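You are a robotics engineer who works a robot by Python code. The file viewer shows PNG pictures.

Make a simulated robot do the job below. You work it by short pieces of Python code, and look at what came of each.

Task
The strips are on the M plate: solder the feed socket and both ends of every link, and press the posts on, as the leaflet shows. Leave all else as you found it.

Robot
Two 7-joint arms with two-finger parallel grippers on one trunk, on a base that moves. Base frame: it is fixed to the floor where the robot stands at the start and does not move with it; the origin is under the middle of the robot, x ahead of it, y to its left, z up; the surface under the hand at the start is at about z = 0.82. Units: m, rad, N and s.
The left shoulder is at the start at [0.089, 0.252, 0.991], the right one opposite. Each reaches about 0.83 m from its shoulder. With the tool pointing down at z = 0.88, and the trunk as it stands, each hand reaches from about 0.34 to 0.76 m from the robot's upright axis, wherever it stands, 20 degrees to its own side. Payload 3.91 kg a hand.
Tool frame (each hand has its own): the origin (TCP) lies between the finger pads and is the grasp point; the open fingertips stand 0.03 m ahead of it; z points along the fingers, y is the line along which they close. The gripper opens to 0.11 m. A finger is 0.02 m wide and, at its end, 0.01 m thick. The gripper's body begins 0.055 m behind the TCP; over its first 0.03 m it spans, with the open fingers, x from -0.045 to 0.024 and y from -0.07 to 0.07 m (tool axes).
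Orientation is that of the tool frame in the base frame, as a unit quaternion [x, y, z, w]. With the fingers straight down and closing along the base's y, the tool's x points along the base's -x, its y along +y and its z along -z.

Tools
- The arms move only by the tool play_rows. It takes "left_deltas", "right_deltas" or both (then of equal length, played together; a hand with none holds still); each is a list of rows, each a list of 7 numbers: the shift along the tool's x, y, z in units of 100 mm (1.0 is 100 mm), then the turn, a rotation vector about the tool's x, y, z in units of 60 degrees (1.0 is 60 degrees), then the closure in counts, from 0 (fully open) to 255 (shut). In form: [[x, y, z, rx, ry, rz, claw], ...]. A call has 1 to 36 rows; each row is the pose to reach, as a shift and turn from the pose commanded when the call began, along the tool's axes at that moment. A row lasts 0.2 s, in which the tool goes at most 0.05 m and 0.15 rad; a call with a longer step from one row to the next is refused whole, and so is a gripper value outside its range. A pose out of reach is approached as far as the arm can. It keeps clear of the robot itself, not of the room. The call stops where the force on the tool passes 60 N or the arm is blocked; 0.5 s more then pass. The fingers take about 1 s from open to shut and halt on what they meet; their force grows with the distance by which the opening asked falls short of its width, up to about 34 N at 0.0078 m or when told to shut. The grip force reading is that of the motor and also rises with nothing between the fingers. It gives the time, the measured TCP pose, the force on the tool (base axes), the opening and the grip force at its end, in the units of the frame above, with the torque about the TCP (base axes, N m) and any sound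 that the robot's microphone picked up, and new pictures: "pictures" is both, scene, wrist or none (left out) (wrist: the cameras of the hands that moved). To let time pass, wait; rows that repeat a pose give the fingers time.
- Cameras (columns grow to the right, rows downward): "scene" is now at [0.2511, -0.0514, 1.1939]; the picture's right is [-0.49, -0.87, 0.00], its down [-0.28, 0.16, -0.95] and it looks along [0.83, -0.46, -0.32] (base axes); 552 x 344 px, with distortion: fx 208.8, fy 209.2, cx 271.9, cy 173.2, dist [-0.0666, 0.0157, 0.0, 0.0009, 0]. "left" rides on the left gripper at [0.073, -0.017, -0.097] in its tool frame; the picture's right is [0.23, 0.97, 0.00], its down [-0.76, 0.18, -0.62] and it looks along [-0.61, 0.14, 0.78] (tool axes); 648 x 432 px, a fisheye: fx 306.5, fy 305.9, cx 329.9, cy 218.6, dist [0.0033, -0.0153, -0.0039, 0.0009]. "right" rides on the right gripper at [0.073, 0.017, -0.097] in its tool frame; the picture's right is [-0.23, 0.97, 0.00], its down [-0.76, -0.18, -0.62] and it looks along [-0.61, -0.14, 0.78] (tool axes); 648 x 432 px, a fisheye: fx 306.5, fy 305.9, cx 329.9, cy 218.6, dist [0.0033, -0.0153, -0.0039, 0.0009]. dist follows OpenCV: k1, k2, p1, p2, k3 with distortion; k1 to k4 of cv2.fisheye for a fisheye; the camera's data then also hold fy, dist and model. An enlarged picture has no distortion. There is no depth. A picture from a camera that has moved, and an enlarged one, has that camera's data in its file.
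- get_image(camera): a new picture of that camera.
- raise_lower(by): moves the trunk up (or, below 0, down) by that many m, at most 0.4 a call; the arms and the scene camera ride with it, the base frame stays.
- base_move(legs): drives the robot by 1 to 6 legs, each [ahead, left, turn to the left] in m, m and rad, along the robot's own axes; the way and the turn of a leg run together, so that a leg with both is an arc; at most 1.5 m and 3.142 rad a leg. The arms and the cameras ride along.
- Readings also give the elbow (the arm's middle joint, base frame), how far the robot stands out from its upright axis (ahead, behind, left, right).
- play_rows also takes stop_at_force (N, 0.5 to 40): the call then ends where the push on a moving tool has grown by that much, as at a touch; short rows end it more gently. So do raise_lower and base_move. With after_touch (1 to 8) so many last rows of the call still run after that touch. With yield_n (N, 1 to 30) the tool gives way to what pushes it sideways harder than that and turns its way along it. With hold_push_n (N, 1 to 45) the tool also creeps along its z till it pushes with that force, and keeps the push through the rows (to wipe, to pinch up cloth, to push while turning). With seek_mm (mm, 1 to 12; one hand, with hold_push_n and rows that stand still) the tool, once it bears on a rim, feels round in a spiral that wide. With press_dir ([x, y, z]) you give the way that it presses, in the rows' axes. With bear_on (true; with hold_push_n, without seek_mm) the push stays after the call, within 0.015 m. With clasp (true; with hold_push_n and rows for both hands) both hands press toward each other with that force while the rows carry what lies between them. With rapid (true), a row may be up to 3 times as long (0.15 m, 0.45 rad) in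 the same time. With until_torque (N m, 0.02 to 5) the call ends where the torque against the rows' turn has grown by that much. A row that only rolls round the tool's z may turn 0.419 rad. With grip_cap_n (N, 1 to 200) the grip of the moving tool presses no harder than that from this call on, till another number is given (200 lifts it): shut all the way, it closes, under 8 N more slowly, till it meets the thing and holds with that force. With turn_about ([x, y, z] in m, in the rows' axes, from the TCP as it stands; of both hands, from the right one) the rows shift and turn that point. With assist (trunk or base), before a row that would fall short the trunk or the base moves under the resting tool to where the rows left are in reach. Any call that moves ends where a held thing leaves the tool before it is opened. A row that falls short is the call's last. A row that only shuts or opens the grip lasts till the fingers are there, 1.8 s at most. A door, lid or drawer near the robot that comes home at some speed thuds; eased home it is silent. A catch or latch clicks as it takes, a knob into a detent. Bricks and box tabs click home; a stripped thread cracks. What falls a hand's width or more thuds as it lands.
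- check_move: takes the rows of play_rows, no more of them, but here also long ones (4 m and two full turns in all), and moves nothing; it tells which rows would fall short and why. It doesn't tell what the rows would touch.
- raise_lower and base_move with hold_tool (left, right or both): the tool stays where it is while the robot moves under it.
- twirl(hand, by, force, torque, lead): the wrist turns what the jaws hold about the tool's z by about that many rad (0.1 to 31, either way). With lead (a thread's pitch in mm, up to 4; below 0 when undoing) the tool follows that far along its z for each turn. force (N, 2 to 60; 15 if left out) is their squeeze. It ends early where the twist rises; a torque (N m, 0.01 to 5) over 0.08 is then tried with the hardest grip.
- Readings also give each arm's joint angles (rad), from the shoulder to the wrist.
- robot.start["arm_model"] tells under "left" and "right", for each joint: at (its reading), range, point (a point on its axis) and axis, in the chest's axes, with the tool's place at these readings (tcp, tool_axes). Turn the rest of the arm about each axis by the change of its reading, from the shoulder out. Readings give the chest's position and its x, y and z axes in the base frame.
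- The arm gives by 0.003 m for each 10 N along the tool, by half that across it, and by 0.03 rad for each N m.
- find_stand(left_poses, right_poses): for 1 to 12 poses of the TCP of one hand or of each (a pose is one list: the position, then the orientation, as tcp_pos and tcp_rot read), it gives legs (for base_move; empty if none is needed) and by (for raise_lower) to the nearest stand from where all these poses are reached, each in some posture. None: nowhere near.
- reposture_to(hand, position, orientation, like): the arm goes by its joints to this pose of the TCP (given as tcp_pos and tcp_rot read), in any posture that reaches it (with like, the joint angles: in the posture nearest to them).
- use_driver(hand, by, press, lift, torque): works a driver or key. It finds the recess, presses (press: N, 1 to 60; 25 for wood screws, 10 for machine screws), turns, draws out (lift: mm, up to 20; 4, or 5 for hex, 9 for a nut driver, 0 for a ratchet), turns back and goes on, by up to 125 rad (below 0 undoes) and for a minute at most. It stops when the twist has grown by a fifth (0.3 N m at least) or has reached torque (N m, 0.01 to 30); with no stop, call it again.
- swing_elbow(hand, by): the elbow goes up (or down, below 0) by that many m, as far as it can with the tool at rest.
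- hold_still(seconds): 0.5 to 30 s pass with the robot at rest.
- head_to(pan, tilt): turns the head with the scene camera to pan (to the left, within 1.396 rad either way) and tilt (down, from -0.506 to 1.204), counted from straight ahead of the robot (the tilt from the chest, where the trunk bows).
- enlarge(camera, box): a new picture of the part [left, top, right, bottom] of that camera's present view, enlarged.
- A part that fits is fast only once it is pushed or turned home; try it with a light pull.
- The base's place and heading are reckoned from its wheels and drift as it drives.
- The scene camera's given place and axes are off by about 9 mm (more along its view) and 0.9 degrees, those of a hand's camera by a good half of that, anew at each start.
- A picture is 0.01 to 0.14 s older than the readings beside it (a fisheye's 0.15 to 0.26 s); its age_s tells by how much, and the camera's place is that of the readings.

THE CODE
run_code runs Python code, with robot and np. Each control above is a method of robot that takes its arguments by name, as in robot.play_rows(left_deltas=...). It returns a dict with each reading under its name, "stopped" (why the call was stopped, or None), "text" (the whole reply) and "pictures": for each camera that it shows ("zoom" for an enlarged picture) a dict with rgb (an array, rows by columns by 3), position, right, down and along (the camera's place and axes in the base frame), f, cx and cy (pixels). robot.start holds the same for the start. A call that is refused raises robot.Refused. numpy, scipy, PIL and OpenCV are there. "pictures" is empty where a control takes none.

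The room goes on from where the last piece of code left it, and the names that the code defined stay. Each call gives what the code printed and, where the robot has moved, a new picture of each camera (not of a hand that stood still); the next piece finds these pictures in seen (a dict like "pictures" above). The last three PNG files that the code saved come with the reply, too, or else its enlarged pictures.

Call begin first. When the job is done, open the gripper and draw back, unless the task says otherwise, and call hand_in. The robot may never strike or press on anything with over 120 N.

Request:
begin()

```text
The code runs in /workdir/runs/start0.
t: 0.0
left_tcp_pos: [0.4873, -0.0304, 0.9889]
left_tcp_rot: [-0.001, 1.0, -0.001, 0.001]
left_ft_force: [0.3, -0.3, -0.1]
left_ft_torque: [0.05, 0.0, 0.0]
left_opening: 0.11
left_grasp_force: 0.0
left_joint angles: [2.33, 0.045, -1.148, 1.431, 1.648, -2.011, 1.433]
left_elbow: [0.4193, 0.2381, 1.0488]
right_tcp_pos: [0.3688, -0.3461, 1.0407]
right_tcp_rot: [-0.001, 1.0, -0.001, 0.0]
right_ft_force: [-0.7, -0.6, -0.1]
right_ft_torque: [0.04, -0.04, -0.01]
right_opening: 0.1099
right_grasp_force: 0.0
right_joint angles: [0.618, 2.155, 0.499, 2.068, 2.306, -1.648, 0.684]
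right_elbow: [0.118, -0.5217, 1.1853]
trunk travel left (down, up): [-0.25, 0.264]
robot x, y, heading: [0.0003, -0.0016, -0.003]
stands out: [0.535, 0.321, 0.319, 0.603]
chest position: [0.0735, -0.0006, 1.0018]
chest axes: [[0.8068, 0.0, -0.5908], [0.0, 1.0, 0.0], [0.5908, 0.0, 0.8068]]
head pan, tilt: [-0.51, 0.326]
at 0 s; pictures: scene, right, left
```

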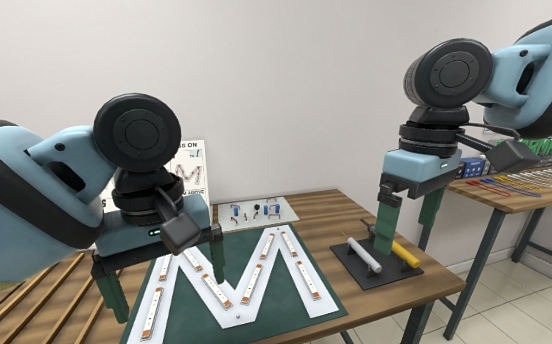

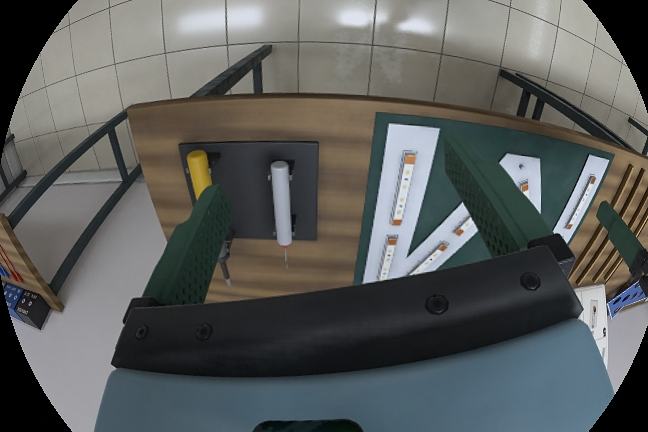

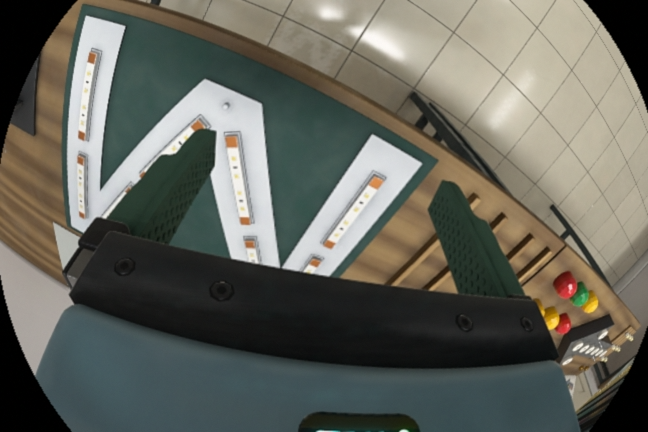

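```python
print(robot.start.keys())
for k,v in robot.start.items():
    if k not in ('pictures','text'): print(k, v)
r=robot.enlarge(camera='scene', box=[200,180,320,255])
print(r.keys()); print(r['text'])
r=robot.enlarge(camera='scene', box=[120,125,240,215])
r=robot.enlarge(camera='scene', box=[320,210,440,300])
```

```text
dict_keys(['stopped', 'text', 't', 'left_tcp_pos', 'left_tcp_rot', 'left_ft_force', 'left_ft_torque', 'left_opening', 'left_grasp_force', 'left_joint angles', 'left_elbow', 'right_tcp_pos', 'right_tcp_rot', 'right_ft_force', 'right_ft_torque', 'right_opening', 'right_grasp_force', 'right_joint angles', 'right_elbow', 'trunk travel left (down, up)', 'robot x, y, heading', 'stands out', 'chest position', 'chest axes', 'head pan, tilt', 'pictures', 'arm_model'])
stopped None
t 0.0
left_tcp_pos [0.4873, -0.0304, 0.9889]
left_tcp_rot [-0.001, 1.0, -0.001, 0.001]
left_ft_force [0.3, -0.3, -0.1]
left_ft_torque [0.05, 0.0, 0.0]
left_opening 0.11
left_grasp_force 0.0
left_joint angles [2.33, 0.045, -1.148, 1.431, 1.648, -2.011, 1.433]
left_elbow [0.4193, 0.2381, 1.0488]
right_tcp_pos [0.3688, -0.3461, 1.0407]
right_tcp_rot [-0.001, 1.0, -0.001, 0.0]
right_ft_force [-0.7, -0.6, -0.1]
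right_ft_torque [0.04, -0.04, -0.01]
right_opening 0.1099
right_grasp_force 0.0
right_joint angles [0.618, 2.155, 0.499, 2.068, 2.306, -1.648, 0.684]
right_elbow [0.118, -0.5217, 1.1853]
trunk travel left (down, up) [-0.25, 0.264]
robot x, y, heading [0.0003, -0.0016, -0.003]
stands out [0.535, 0.321, 0.319, 0.603]
chest position [0.0735, -0.0006, 1.0018]
chest axes [[0.8068, 0.0, -0.5908], [0.0, 1.0, 0.0], [0.5908, 0.0, 0.8068]]
head pan, tilt [-0.51, 0.326]
arm_model {'left': {'at': [2.33089, 0.04468, -1.14912, 1.43134, 1.64794, -2.0101, 1.43292], 'range': [[-1.15192, 2.96706], [-0.40143, 2.56563], [-2.56563, 2.56563], [0.03491, 2.51327], [-2.86234, 2.86234], [-2.00713, 2.00713], [-3.00197, 3.00197]], 'point': [[0.02, 0.182, 0.0], [0.02, 0.252, 0.0], [0.0923, 0.2565, 0.0687], [0.2534, 0.2395, 0.2388], [0.2613, 0.1565, 0.2989], [0.2301, -0.0307, 0.3861], [0.2625, -0.0307, 0.3417]], 'axis': [[0.0, -1.0, 0.0], [-0.689, 0.0, 0.7248], [-0.7241, -0.0447, -0.6883], [0.6418, -0.4089, -0.6487], [0.1494, 0.8964, -0.4173], [-0.7993, -0.139, -0.5846], [-0.5903, -0.0003, 0.8072]], 'slides': [False, False, False, False, False, False, False], 'tcp': [0.3422, -0.0307, 0.2327], 'tool_axes': [[-0.8072, -0.0016, -0.5903], [-0.0014, 1.0, -0.0007], [0.5903, 0.0003, -0.8072]]}, 'right': {'at': [0.61785, 2.15531, 0.49899, 2.06874, 2.3061, -1.64672, 0.68365], 'range': [[-1.15192, 2.96706], [-0.40143, 2.56563], [-2.56563, 2.56563], [0.03491, 2.51327], [-2.86234, 2.86234], [-2.00713, 2.00713], [-3.00197, 3.00197]], 'point': [[0.02, -0.182, 0.0], [0.02, -0.252, 0.0], [-0.0119, -0.3353, 0.0449], [-0.0719, -0.5216, 0.1747], [-0.0165, -0.4779, 0.2494], [0.1044, -0.3462, 0.3576], [0.1369, -0.3462, 0.3133]], 'axis': [[0.0, -1.0, 0.0], [-0.8151, 0.0, -0.5793], [-0.3197, -0.8339, 0.4498], [-0.8142, 0.4846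, 0.3197], [0.5784, 0.6303, 0.5179], [0.5095, -0.7749, 0.374], [0.5913, -0.0004, -0.8064]], 'slides': [False, False, False, False, False, False, False], 'tcp': [0.2167, -0.3463, 0.2044], 'tool_axes': [[-0.8064, -0.0006, -0.5913], [-0.0002, 1.0, -0.0007], [0.5913, -0.0004, -0.8064]]}}
dict_keys(['stopped', 'text', '4.53 times; it has an f, cx and cy of its own', 'pictures'])
4.53 times; it has an f, cx and cy of its own
at 0 s; pictures: 002_zoom.png, 003_zoom.png, 004_zoom.png
```

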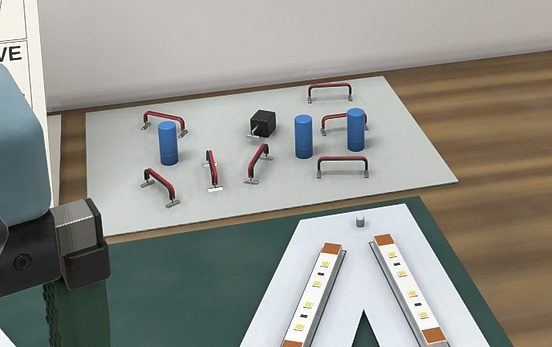

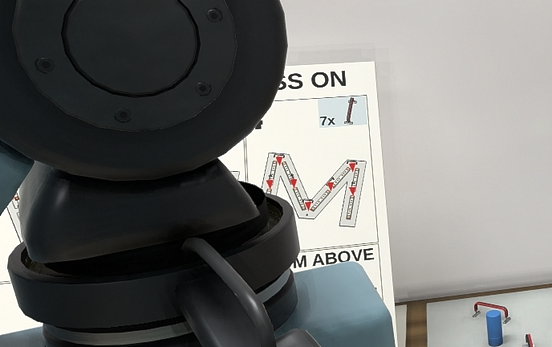

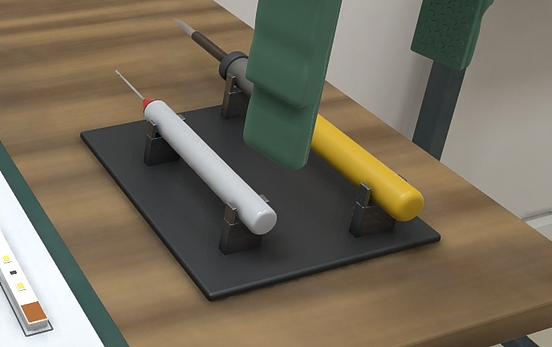

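```python
import numpy as np, cv2, math
from scipy.spatial.transform import Rotation as Rot
from PIL import Image
np.set_printoptions(precision=4, suppress=True)
S={'last':robot.start}
CL={'left':0,'right':0}
def upd(r):
    if 'left_tcp_pos' in r: S['last']=r
    return r
def pose(h):
    r=S['last']; return np.array(r[h+'_tcp_pos'],float), Rot.from_quat(r[h+'_tcp_rot'])
CMD={h:pose(h) for h in ('left','right')}
def row_for(p0,R0,p,R,c):
    d=R0.inv().apply(np.array(p)-p0)/0.1
    rv=(R0.inv()*R).as_rotvec()/(np.pi/3)
    return [float(x) for x in d]+[float(x) for x in rv]+[float(c)]
def path(p0,R0,p,R,step=0.04,astep=0.12,nmin=1):
    rv=(R0.inv()*R).as_rotvec()
    n=max(nmin,int(np.ceil(np.linalg.norm(np.array(p)-p0)/step)),int(np.ceil(np.linalg.norm(rv)/astep)))
    return [(p0+(np.array(p)-p0)*(i/n), R0*Rot.from_rotvec(rv*i/n)) for i in range(1,n+1)]
def brief(r,h):
    print(h,'t',r.get('t'),'pos',r[h+'_tcp_pos'],'rot',r[h+'_tcp_rot'],'F',r[h+'_ft_force'],'open',r[h+'_opening'],'gf',r[h+'_grasp_force'],'stop',r['stopped'])
r=robot.play_rows(left_deltas=[[0,0.4*i,-0.1*i,0,0,0,0] for i in range(1,9)],pictures='none')
upd(r); print(r['text'])
r=robot.head_to(pan=-0.05,tilt=0.35); upd(r); print(r['text'])
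```

```text
t: 2.1
left_tcp_pos: [0.4872, 0.2902, 1.0703]
left_tcp_rot: [-0.001, 1.0, -0.002, 0.0]
left_ft_force: [0.0, 0.1, 0.3]
left_ft_torque: [-0.01, -0.02, -0.01]
left_opening: 0.11
left_grasp_force: 0.0
left_joint angles: [2.754, 0.859, -1.508, 1.639, 1.997, -2.009, 0.888]
left_elbow: [0.2921, 0.4816, 1.1189]
right_tcp_pos: [0.3689, -0.346, 1.0409]
right_tcp_rot: [-0.001, 1.0, -0.001, 0.001]
right_ft_force: [-0.3, -0.4, -0.4]
right_ft_torque: [-0.02, 0.03, 0.0]
right_opening: 0.1099
right_grasp_force: 0.0
right_joint angles: [0.62, 2.155, 0.501, 2.066, 2.307, -1.649, 0.684]
right_elbow: [0.1181, -0.5199, 1.1853]
left joints allow a turn about the tool's z of: [3.84, -2.094]
trunk travel left (down, up): [-0.25, 0.264]
robot x, y, heading: [0.0003, -0.0016, -0.003]
stands out: [0.539, 0.321, 0.554, 0.603]
chest position: [0.0735, 0.0003, 1.0023]
chest axes: [[0.8064, 0.0, -0.5914], [0.0001, 1.0, 0.0], [0.5914, -0.0001, 0.8064]]
head pan, tilt: [-0.51, 0.326]
t: 3.4
left_tcp_pos: [0.4867, 0.2893, 1.0688]
left_tcp_rot: [-0.001, 1.0, -0.001, 0.001]
left_ft_force: [0.7, 0.0, -0.2]
left_ft_torque: [-0.02, 0.01, -0.03]
left_opening: 0.11
left_grasp_force: 0.1
left_joint angles: [2.754, 0.857, -1.508, 1.639, 1.995, -2.009, 0.892]
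left_elbow: [0.2935, 0.4841, 1.1182]
right_tcp_pos: [0.3688, -0.3461, 1.0407]
right_tcp_rot: [-0.001, 1.0, -0.001, 0.0]
right_ft_force: [0.5, -0.5, 0.3]
right_ft_torque: [-0.02, -0.01, -0.02]
right_opening: 0.1099
right_grasp_force: 0.0
right_joint angles: [0.62, 2.155, 0.501, 2.066, 2.307, -1.649, 0.684]
right_elbow: [0.1194, -0.522, 1.1845]
trunk travel left (down, up): [-0.25, 0.264]
robot x, y, heading: [0.0003, -0.0016, -0.003]
stands out: [0.539, 0.321, 0.554, 0.603]
chest position: [0.0734, 0.0003, 1.0022]
chest axes: [[0.8064, 0.0, -0.5914], [0.0, 1.0, 0.0], [0.5914, 0.0, 0.8064]]
head pan, tilt: [-0.051, 0.353]
at 3 s; pictures: scene, left
```

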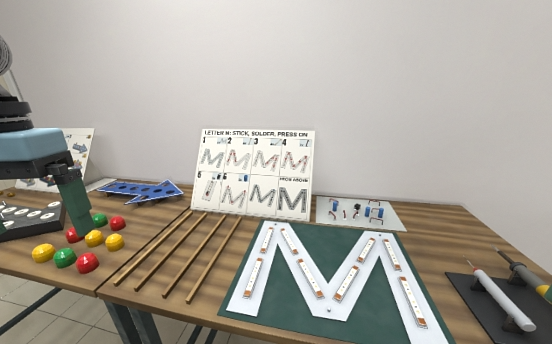

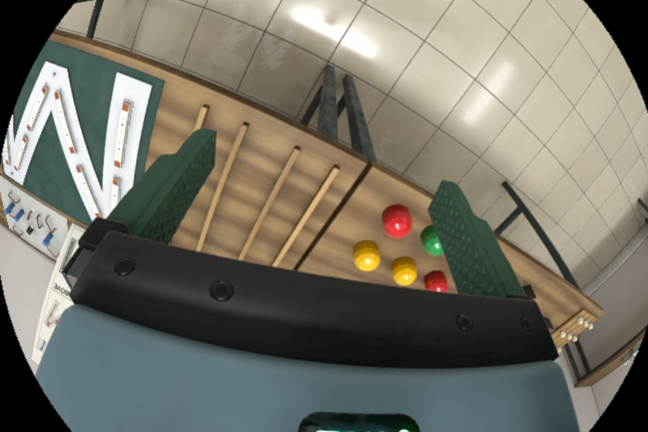

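```python
def zoom(cam,box,name=None,scale=1):
    r=robot.enlarge(camera=cam,box=[int(b) for b in box]); p=r['pictures']['zoom']
    if name:
        im=Image.fromarray(p['rgb'])
        if scale!=1: im=im.resize((int(im.width*scale),int(im.height*scale)),Image.LANCZOS)
        im.save(name)
    return p
p=zoom('scene',[185,122,325,225],'a.png',2); print({k:v for k,v in p.items() if k!='rgb'},p['rgb'].shape)
p=zoom('scene',[192,125,258,175],'b.png',2)
p=zoom('scene',[250,125,318,178],'c.png',2)
```

```text
{'position': array([ 0.2644, -0.0052,  1.1904]), 'right': array([-0.0498, -0.9988,  0.    ]), 'down': array([-0.3443,  0.0172, -0.9387]), 'along': array([ 0.9375, -0.0468, -0.3447]), 'f': 692.6, 'cx': 333.6, 'cy': 172.2, 'age_s': 0.043} (347, 552, 3)
at 3 s; pictures: a.png, b.png, c.png
```

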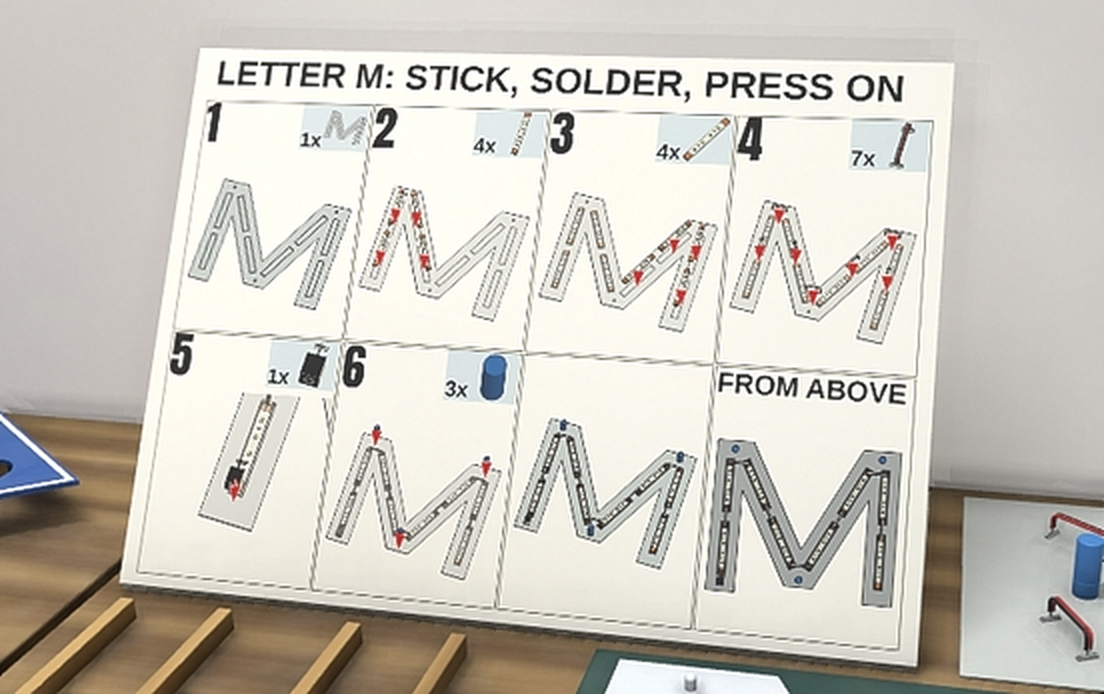

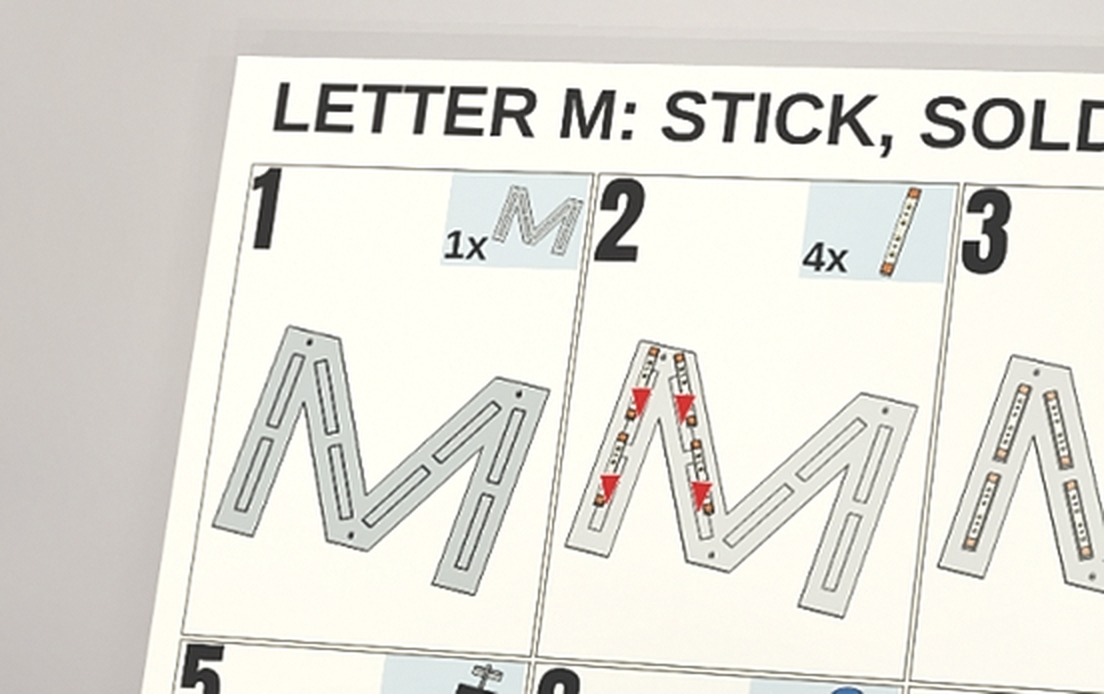

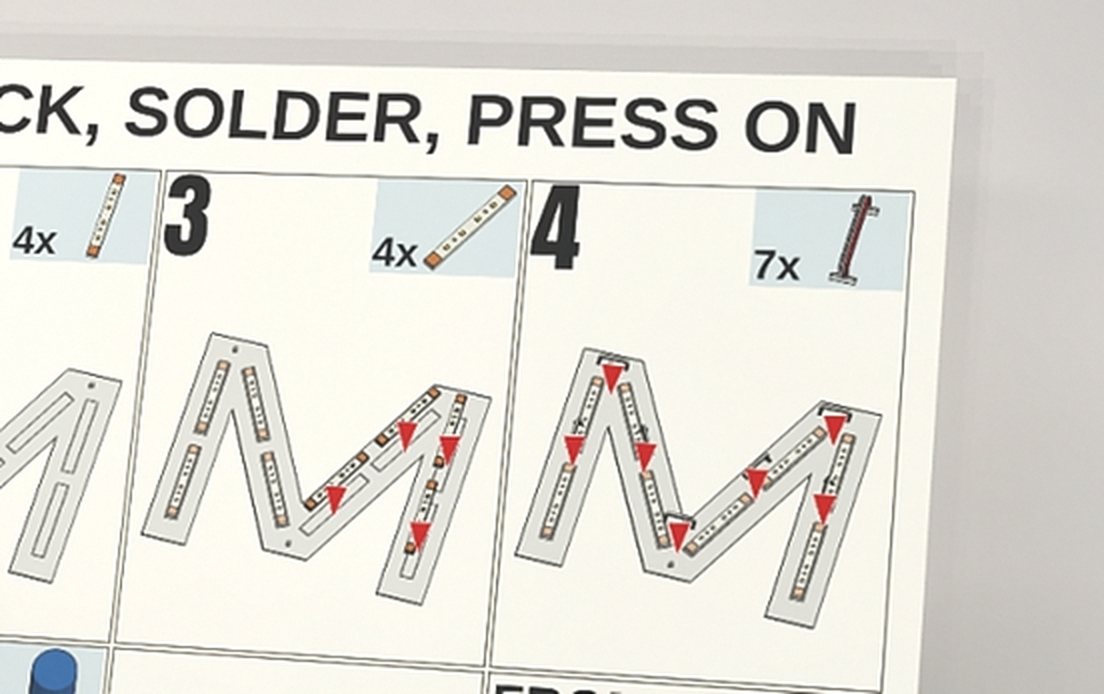

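```python
p=zoom('scene',[188,168,254,218],'a.png',2)
p=zoom('scene',[246,170,314,222],'b.png',2)
p=zoom('scene',[215,210,455,344],'c.png',2)
```

```text
at 3 s; pictures: a.png, b.png, c.png
```

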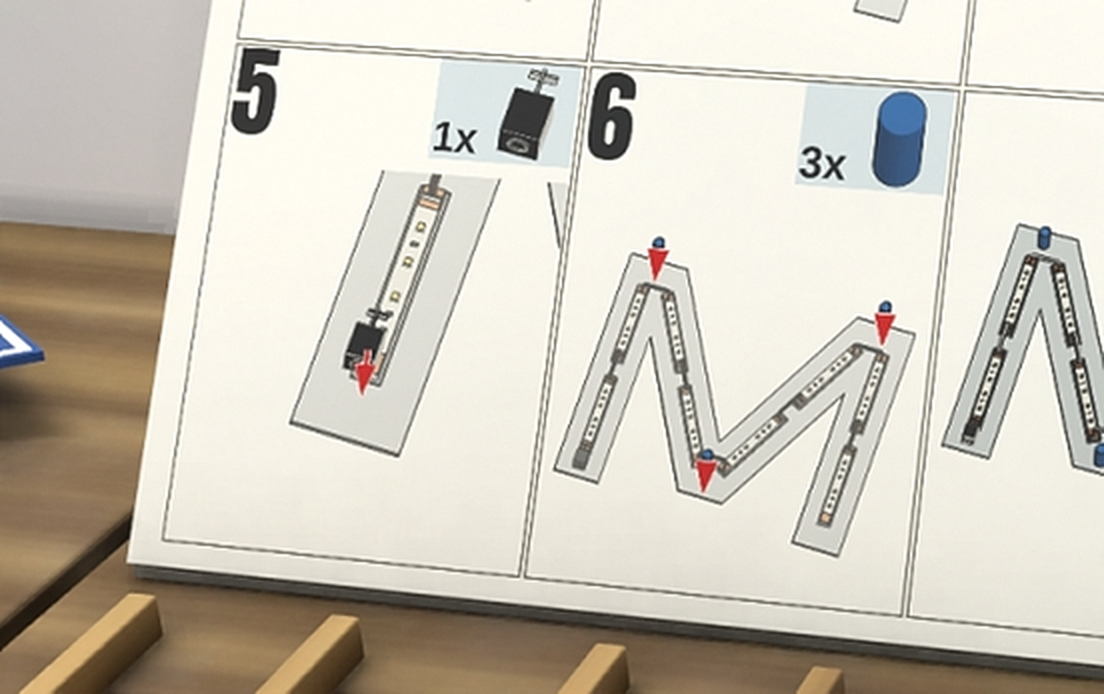

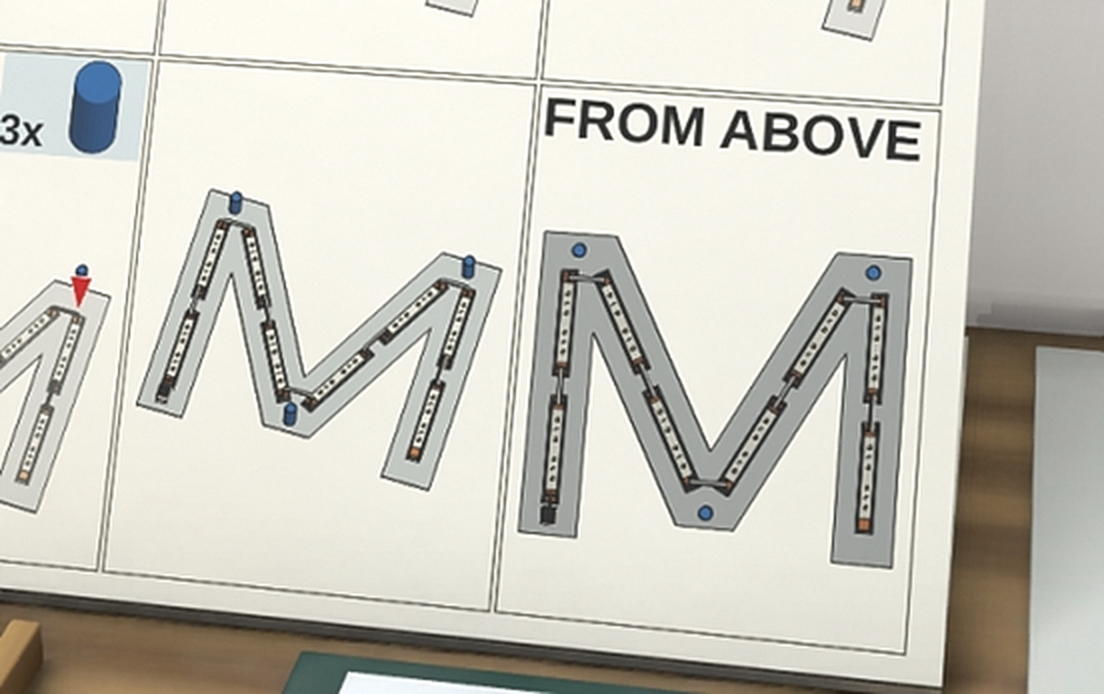

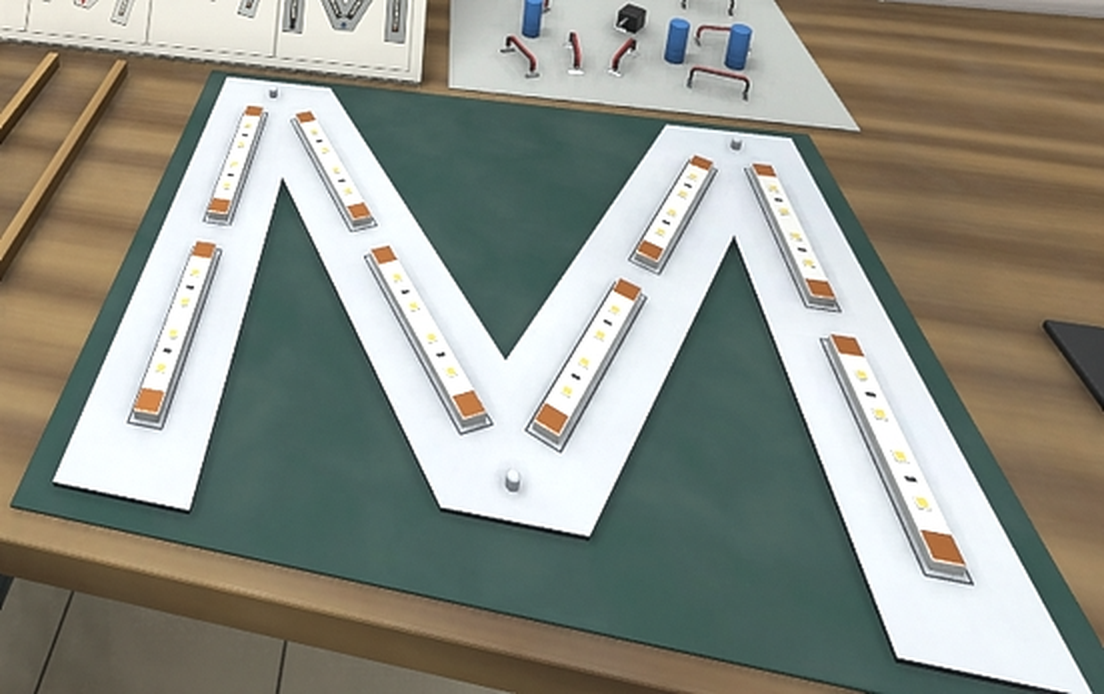

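```python
def camR(p): 
    M=np.array([p['right'],p['down'],p['along']],float).T
    return Rot.from_matrix(M)
def ray_cam(p,uv):
    uv=np.atleast_2d(np.array(uv,float))
    K=np.array([[p['f'],0,p['cx']],[0,p.get('fy',p['f']),p['cy']],[0,0,1]])
    if 'dist' not in p:
        d=np.c_[(uv[:,0]-p['cx'])/p['f'],(uv[:,1]-p['cy'])/p['f'],np.ones(len(uv))]
    elif len(p['dist'])==4:
        x=(uv[:,0]-K[0,2])/K[0,0]; y=(uv[:,1]-K[1,2])/K[1,1]; td=np.hypot(x,y)+1e-12
        k=p['dist']; t=td.copy()
        for _ in range(20):
            t=td/(1+k[0]*t**2+k[1]*t**4+k[2]*t**6+k[3]*t**8)
        d=np.c_[x/td*np.sin(t),y/td*np.sin(t),np.cos(t)]
    else:
        n=cv2.undistortPoints(uv.reshape(-1,1,2),K,np.array(p['dist'])).reshape(-1,2); d=np.c_[n,np.ones(len(n))]
    return d/np.linalg.norm(d,axis=1)[:,None]
def proj_cam(p,X):
    X=np.atleast_2d(X); fy=p.get('fy',p['f'])
    if 'dist' not in p:
        return np.c_[X[:,0]/X[:,2]*p['f']+p['cx'],X[:,1]/X[:,2]*p['f']+p['cy']]
    if len(p['dist'])==4:
        r=np.hypot(X[:,0],X[:,1])+1e-12; t=np.arctan2(r,X[:,2]); k=p['dist']
        td=t*(1+k[0]*t**2+k[1]*t**4+k[2]*t**6+k[3]*t**8)
        return np.c_[X[:,0]/r*td*p['f']+p['cx'],X[:,1]/r*td*fy+p['cy']]
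    k=p['dist']; x=X[:,0]/X[:,2]; y=X[:,1]/X[:,2]; r2=x*x+y*y; q=1+k[0]*r2+k[1]*r2**2+k[4]*r2**3
    return np.c_[(x*q+2*k[2]*x*y+k[3]*(r2+2*x*x))*p['f']+p['cx'],(y*q+k[2]*(r2+2*y*y)+2*k[3]*x*y)*fy+p['cy']]
DELTA={'left':np.zeros(6),'right':np.zeros(6),'scene':np.zeros(6)}
def cpose(p):
    R=camR(p); c=np.array(p['position'],float)
    d=DELTA.get(p.get('cam'),np.zeros(6))
    R0=p.get('R0',R)   # axes of the un-zoomed camera
    c=c+R0.apply(d[:3]); R=R0*Rot.from_rotvec(d[3:])*R0.inv()*R
    return c,R
def rays(p,uv):
    c,R=cpose(p); return c,R.apply(ray_cam(p,uv))
def onz(p,uv,z):
    c,d=rays(p,uv); return c+d*((z-c[2])/d[:,2])[:,None]
def proj(p,X):
    c,R=cpose(p); return proj_cam(p,R.inv().apply(np.atleast_2d(X)-c))
p=seen['scene']; print({k:v for k,v in p.items() if k!='rgb'})
print({k:v for k,v in seen['left'].items() if k!='rgb'})
for n,uv in dict(pinL=(274,225),pinM=(329,311),pinR=(386,237),footL=(247,295),footR=(422,322),tray0=(316,196),tray1=(389,202),tray2=(407,232),tray3=(316,223),pen=(500,300),tablefront=(215,318),leaf=(310,221)).items():
    print(n,onz(p,uv,0.82))
z=zoom('left',[200,100,400,233]); print({k:v for k,v in z.items() if k!='rgb'},z['rgb'].shape)
z=zoom('left',[20,60,160,160]); print({k:v for k,v in z.items() if k!='rgb'},z['rgb'].shape)
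import time
```

```text
{'position': array([ 0.2644, -0.0052,  1.1904]), 'right': array([-0.0498, -0.9988,  0.    ]), 'down': array([-0.3443,  0.0172, -0.9387]), 'along': array([ 0.9375, -0.0468, -0.3447]), 'f': 208.8, 'cx': 271.9, 'cy': 173.2, 'fy': 209.2, 'dist': array([-0.0666,  0.0157,  0.    ,  0.0009,  0.    ]), 'model': 'radial', 'age_s': 0.043}
{'position': array([0.4152, 0.2721, 1.1675]), 'right': array([-0.2289,  0.9734,  0.0005]), 'down': array([0.7619, 0.1788, 0.6226]), 'along': array([ 0.6059,  0.143 , -0.7826]), 'f': 306.5, 'cx': 329.9, 'cy': 218.6, 'fy': 305.9, 'dist': array([ 0.0033, -0.0153, -0.0039,  0.0009]), 'model': 'fisheye', 'age_s': 0.17}
pinL [[ 0.8099 -0.0389  0.82  ]]
pinM [[ 0.5243 -0.1245  0.82  ]]
pinR [[ 0.7301 -0.3536  0.82  ]]
footL [[0.567  0.0299 0.82  ]]
footR [[ 0.4903 -0.2844  0.82  ]]
tray0 [[ 1.0007 -0.2176  0.82  ]]
tray1 [[ 0.9333 -0.4837  0.82  ]]
tray2 [[ 0.7477 -0.43    0.82  ]]
tray3 [[ 0.8136 -0.1709  0.82  ]]
pen [[ 0.5189 -0.4721  0.82  ]]
tablefront [[0.5209 0.0851 0.82  ]]
leaf [[ 0.8258 -0.1546  0.82  ]]
{'position': array([0.4152, 0.2721, 1.1675]), 'right': array([-0.2289,  0.9734,  0.0005]), 'down': array([0.7619, 0.1788, 0.6226]), 'along': array([ 0.6059,  0.143 , -0.7826]), 'f': 895.9, 'cx': 428.1, 'cy': 497.3, 'age_s': 0.17} (648, 648, 3)
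{'position': array([0.4152, 0.2721, 1.1675]), 'right': array([-0.2289,  0.9734,  0.0005]), 'down': array([0.7619, 0.1788, 0.6226]), 'along': array([ 0.6059,  0.143 , -0.7826]), 'f': 336.2, 'cx': 720.9, 'cy': 720.9, 'age_s': 0.17} (648, 648, 3)
at 3 s; pictures: 014_zoom.png, 015_zoom.png
```

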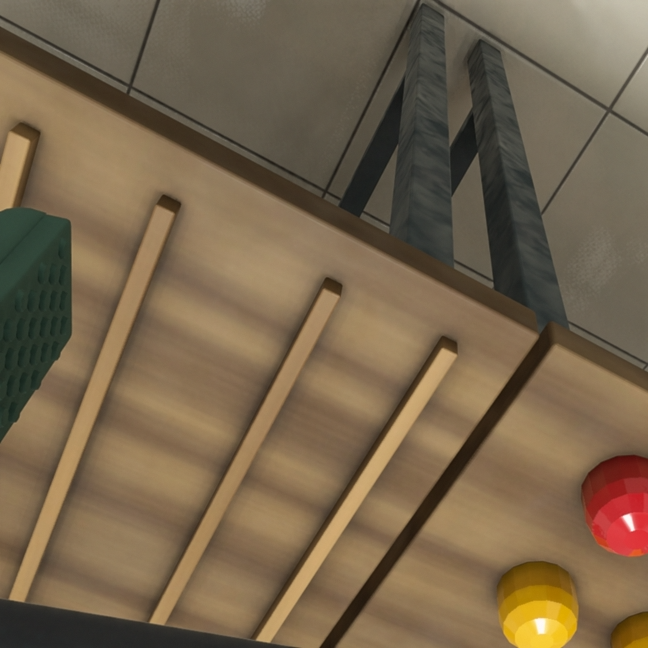

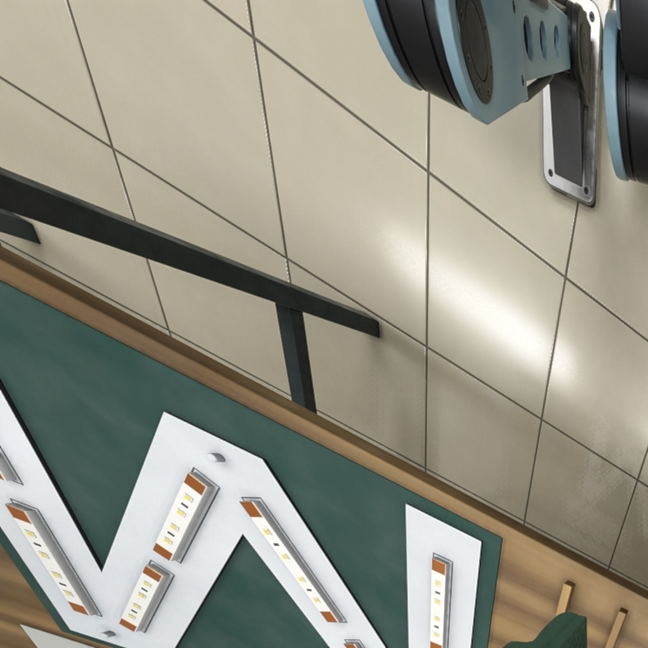

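```python
r=robot.head_to(pan=-0.2,tilt=1.1); upd(r)
Image.fromarray(r['pictures']['scene']['rgb']).resize((1104,688),Image.LANCZOS).save('a.png')
def Rdown(yaw=0,pitch=0,roll=0):
    # yaw about base z; pitch>0 : fingers lean forward (along yawed +x)
    return Rot.from_euler('z',yaw)*Rot.from_euler('y',-pitch)*Rot.from_euler('x',roll)*Rot.from_quat([0,1,0,0])
q=Rdown(-0.245).as_quat().tolist()
print(robot.find_stand(right_poses=[[0.92,-0.36,0.87]+q,[0.85,-0.22,0.87]+q,[0.55,-0.45,0.87]+q,[0.55,-0.12,0.87]+q],left_poses=[[0.55,0.03,0.87]+q,[0.73,-0.33,0.87]+q])['text'])
print(robot.find_stand(right_poses=[[0.92,-0.36,0.87]+q,[0.85,-0.22,0.87]+q,[0.55,-0.45,0.87]+q,[0.55,-0.12,0.87]+q])['text'])
```

```text
legs: None
by: None
legs: [[0.15, -0.075, 0.0], [0.0, 0.0, 0.524]]
by: -0.1
at 5 s; pictures: scene, a.png
```

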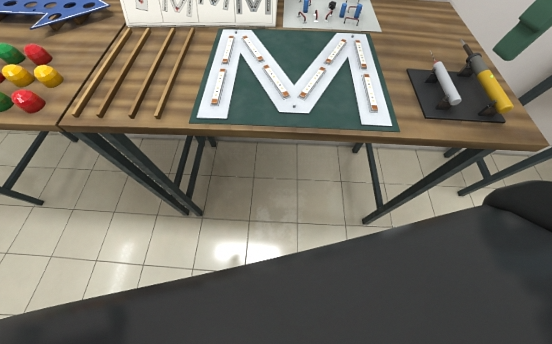

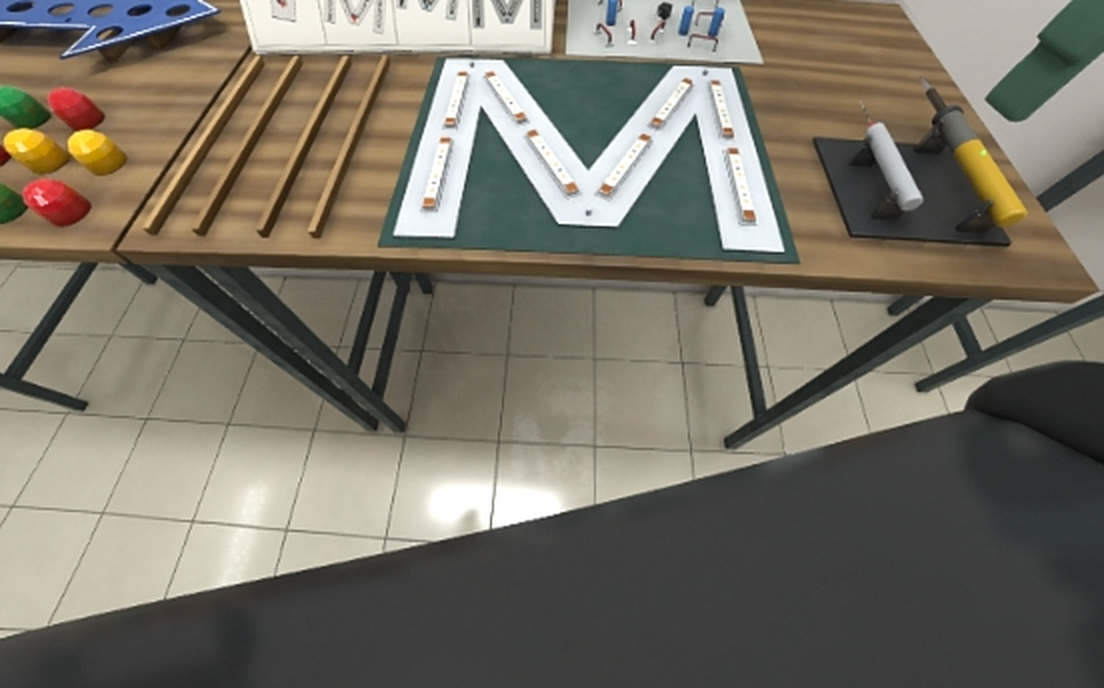

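```python
p=seen['scene']
print(onz(p,[(202,214),(364,222)],0.0), onz(p,[(60,128),(549,145),(190,122),(399,130)],0.82))
def mkrows(h,wps,claw=None,step=0.04,astep=0.12,nmin=1,hold=0):
    p0,R0=pose(h); c=CL[h] if claw is None else claw
    rows=[]; pc,Rc=p0,R0
    for (p,R) in wps:
        if R is None: R=Rc
        if p is None: p=pc
        p=np.array(p,float)
        for (pp,RR) in path(pc,Rc,p,R,step,astep,nmin): rows.append(row_for(p0,R0,pp,RR,c))
        pc,Rc=p,R
    rows+= [rows[-1]]*hold
    return rows
def go(h,p=None,R=None,claw=None,step=0.035,astep=0.12,nmin=1,hold=0,pictures='none',quiet=False,via=[],**kw):
    rows=mkrows(h,list(via)+[(p,R)],claw,step,astep,nmin,hold)
    assert len(rows)<=36,len(rows)
    if claw is not None: CL[h]=claw
    r=robot.play_rows(**{h+'_deltas':rows},pictures=pictures,**kw); upd(r)
    if not quiet or r['stopped']: brief(r,h)
    for l in r['text'].split('\n'):
        if any(w in l for w in ('short','sound','heard','click','thud','reach')): print('   >>',l)
    return r
def chk(h,p=None,R=None,via=[]):
    rows=mkrows(h,list(via)+[(p,R)])
    return robot.check_move(**{h+'_deltas':rows})['text']
def pic(cam,name=None,scale=1):
    r=robot.get_image(camera=cam); p=r['pictures'][cam]; p['cam']=cam
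    if name: Image.fromarray(p['rgb']).resize((int(p['rgb'].shape[1]*scale),int(p['rgb'].shape[0]*scale)),Image.LANCZOS).save(name)
    return p
def zoom(cam,box,name=None,scale=1):
    r=robot.enlarge(camera=cam,box=[int(round(b)) for b in box]); p=r['pictures']['zoom']; p['cam']=cam
    if name:
        im=Image.fromarray(p['rgb'])
        if scale!=1: im=im.resize((int(im.width*scale),int(im.height*scale)),Image.LANCZOS)
        im.save(name)
    return p
print(chk('left',[0.45,0.35,1.05],Rdown(0.5,-0.9)))
print(chk('left',[0.45,0.35,1.05],Rdown(1.57,-0.6)))
print(chk('left',[0.45,0.35,1.05],Rdown(-1.57,0.3)))
```

```text
[[ 0.6171  0.3018  0.    ]
 [ 0.3938 -0.5615  0.    ]] [[ 0.5583  0.3422  0.82  ]
 [ 0.3318 -0.5667  0.82  ]
 [ 0.515   0.0852  0.82  ]
 [ 0.4189 -0.2952  0.82  ]]
left hand would fall short: row 4, 5, 6, 7, 8, 9 (row 4: joint 1, 6 at its end (1 is at the shoulder); short by 0.004 m and 0.052 rad; the last pose is in reach with the trunk moved by 0.05 m; with assist the robot looks for a place from which the rows are in reach)
every row is in reach
every row is in reach
at 5 s; pictures: scene
```

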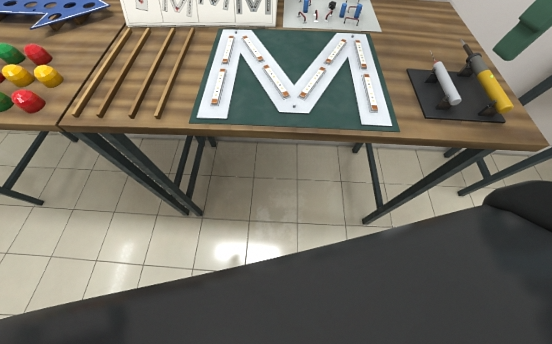

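```python
r=go('left',[0.40,0.42,1.07],Rdown(-1.57,0.3))
pl=pic('left','a.png',1.5)
for z in (0.82,0.75,0.5,0.2):
    print(z,[proj(pl,[x,0,z])[0].round(0) for x in (0,0.1,0.2,0.3,0.4)])
```

```text
left t 8.2 pos [0.4036, 0.4135, 1.0692] rot [0.681, 0.718, -0.102, 0.103] F [0.0, 0.1, 0.5] open 0.11 gf 0.1 stop None
   >> left hand out of reach, approached as far as the arm can: row 14 (row 14: joint 1, 6 at its end (1 is at the shoulder); short by 0.006 m and 0.052 rad)
0.82 [array([104., 188.]), array([142., 197.]), array([184., 206.]), array([231., 217.]), array([281., 228.])]
0.75 [array([118., 164.]), array([154., 172.]), array([195., 180.]), array([240., 190.]), array([286., 200.])]
0.5 [array([163., 100.]), array([195., 105.]), array([229., 111.]), array([265., 118.]), array([302., 127.])]
0.2 [array([202.,  53.]), array([229.,  57.]), array([257.,  61.]), array([285.,  67.]), array([314.,  74.])]
at 8 s; pictures: scene, left, a.png
```

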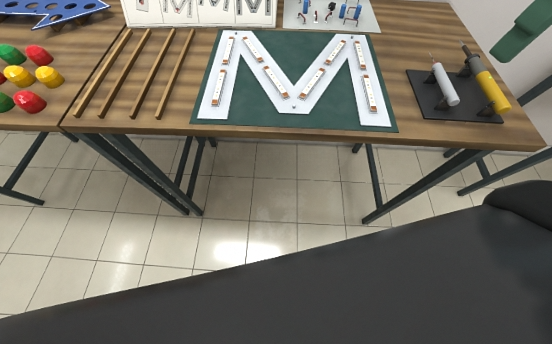

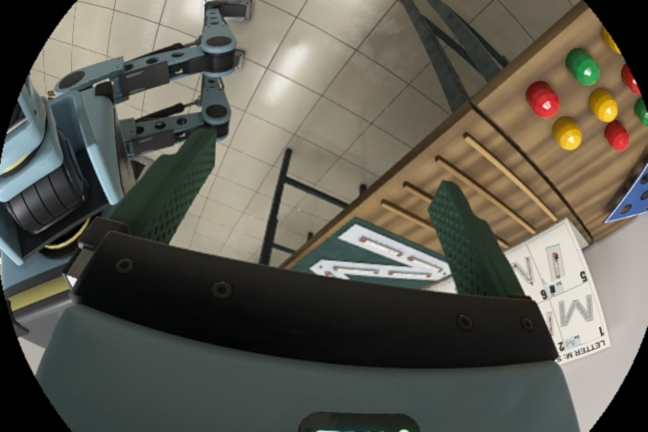

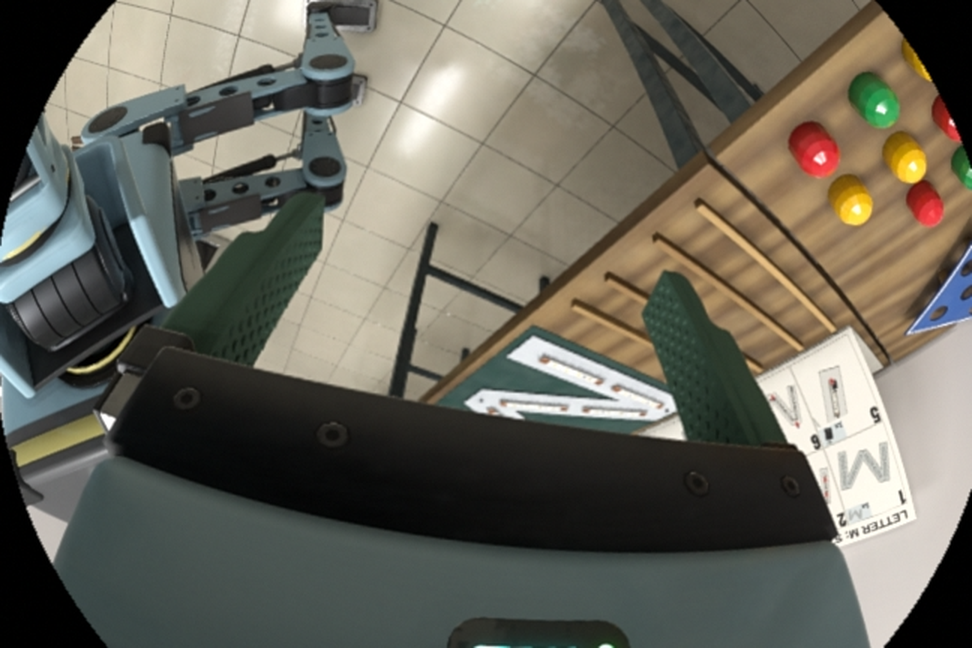

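```python
AM=robot.start['arm_model']
from scipy.optimize import least_squares
def chest(r=None):
    r=r or S['last']; return np.array(r['chest position']), Rot.from_matrix(np.array(r['chest axes']).T)
def fk_c(h,q,pts=False):
    m=AM[h]; R=np.eye(3); t=np.zeros(3); P=[]
    for i in range(7):
        a=np.array(m['axis'][i]); a=a/np.linalg.norm(a); pt=np.array(m['point'][i])
        P.append(R@pt+t)
        Ri=cv2.Rodrigues(a*(q[i]-m['at'][i]))[0]
        t=R@(pt-Ri@pt)+t; R=R@Ri
    p=R@np.array(m['tcp'])+t; Rt=R@np.array(m['tool_axes']).T
    return (p,Rt,P) if pts else (p,Rt)
def fk(h,q,ch=None):
    c,Rc=ch or chest(); p,R,P=fk_c(h,q,True)
    return c+Rc.apply(p), Rc*Rot.from_matrix(R), c+Rc.apply(np.array(P))
for h in ('left','right'):
    p,R,P=fk(h,S['last'][h+'_joint angles']); print(p,R.as_quat(),pose(h)[0],pose(h)[1].as_quat()); print(P)
r=go('left',[0.42,0.28,1.05],Rdown(0,0.3))
r=robot.base_move(legs=[[0,0,-0.243],[0.2,0.0,0]]); upd(r); print(r['text'])
r=robot.head_to(pan=0,tilt=0.85); upd(r)
```

```text
[0.403  0.4144 1.0691] [ 0.6812  0.7175 -0.1018  0.1035] [0.4036 0.4135 1.0692] [ 0.6809  0.7179 -0.102   0.103 ]
[[0.0888 0.1818 0.9932]
 [0.0888 0.2518 0.9932]
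 [0.1075 0.3485 1.0097]
 [0.1738 0.5665 1.0666]
 [0.2529 0.5539 1.131 ]
 [0.4012 0.469  1.2511]
 [0.4017 0.4532 1.1985]]
[ 0.3687 -0.3464  1.0396] [ 0.      1.     -0.0006  0.    ] [ 0.369  -0.3463  1.0404] [-0.001  1.    -0.001  0.   ]
[[ 0.0888 -0.1822  0.9932]
 [ 0.0887 -0.2522  0.9932]
 [ 0.0897 -0.3356  1.0481]
 [ 0.1184 -0.5221  1.1879]
 [ 0.2074 -0.4782  1.2148]
 [ 0.3687 -0.3462  1.2295]
 [ 0.3687 -0.3462  1.1746]]
left t 11.1 pos [0.4194, 0.2801, 1.0498] rot [0.002, 0.989, 0.001, 0.15] F [-0.2, 0.0, -0.6] open 0.11 gf 0.1 stop None
t: 14.0
left_tcp_pos: [0.6683, 0.1236, 1.0508]
left_tcp_rot: [0.123, 0.981, -0.017, 0.148]
left_ft_force: [-0.4, -0.2, 0.6]
left_ft_torque: [-0.04, -0.01, -0.03]
left_opening: 0.11
left_grasp_force: 0.0
left_joint angles: [2.787, 1.073, -1.407, 2.121, 1.913, -1.845, 1.101]
left_elbow: [0.558, 0.4079, 1.0988]
right_tcp_pos: [0.4664, -0.4721, 1.0402]
right_tcp_rot: [0.121, 0.993, 0.0, 0.001]
right_ft_force: [0.1, 0.4, 0.5]
right_ft_torque: [0.0, 0.01, 0.01]
right_opening: 0.1099
right_grasp_force: 0.0
right_joint angles: [0.618, 2.155, 0.501, 2.068, 2.307, -1.648, 0.684]
right_elbow: [0.1819, -0.582, 1.1874]
trunk travel left (down, up): [-0.249, 0.265]
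robot x, y, heading: [0.1892, -0.0484, -0.239]
stands out: [0.445, 0.321, 0.599, 0.603]
chest position: [0.2636, -0.066, 1.0013]
chest axes: [[0.7826, -0.1955, -0.591], [0.2423, 0.9702, 0.0], [0.5734, -0.1432, 0.8067]]
head pan, tilt: [-0.202, 1.1]
at 15 s; pictures: scene, right, left
```

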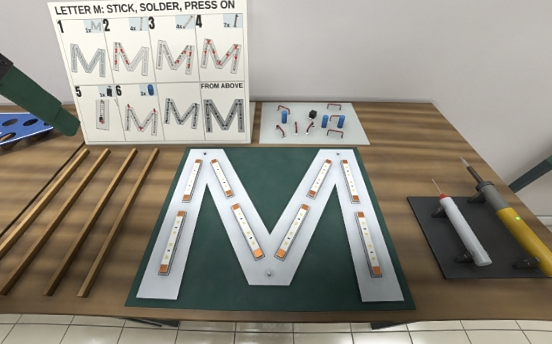

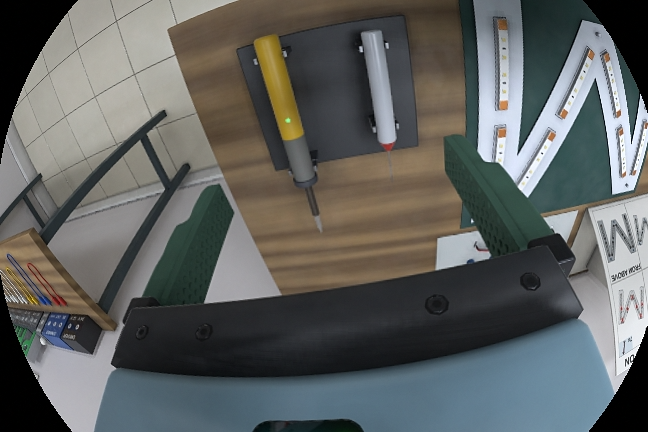

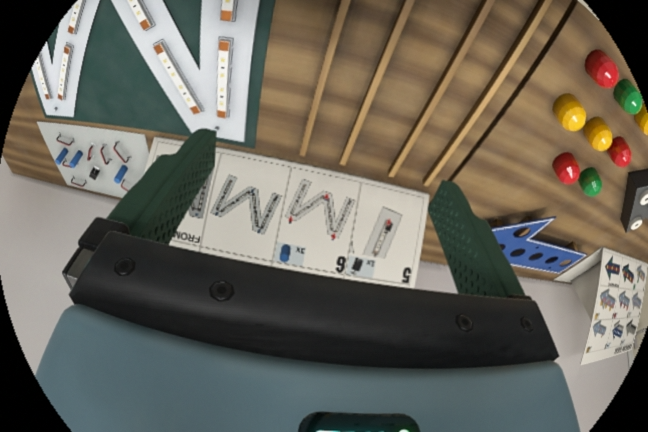

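```python
z=zoom('scene',[196,78,252,140],'a.png',2)
z=zoom('scene',[268,95,356,145],'b.png',2)
z=zoom('right',[230,20,430,240],'c.png',1.5)
```

```text
at 15 s; pictures: a.png, b.png, c.png
```

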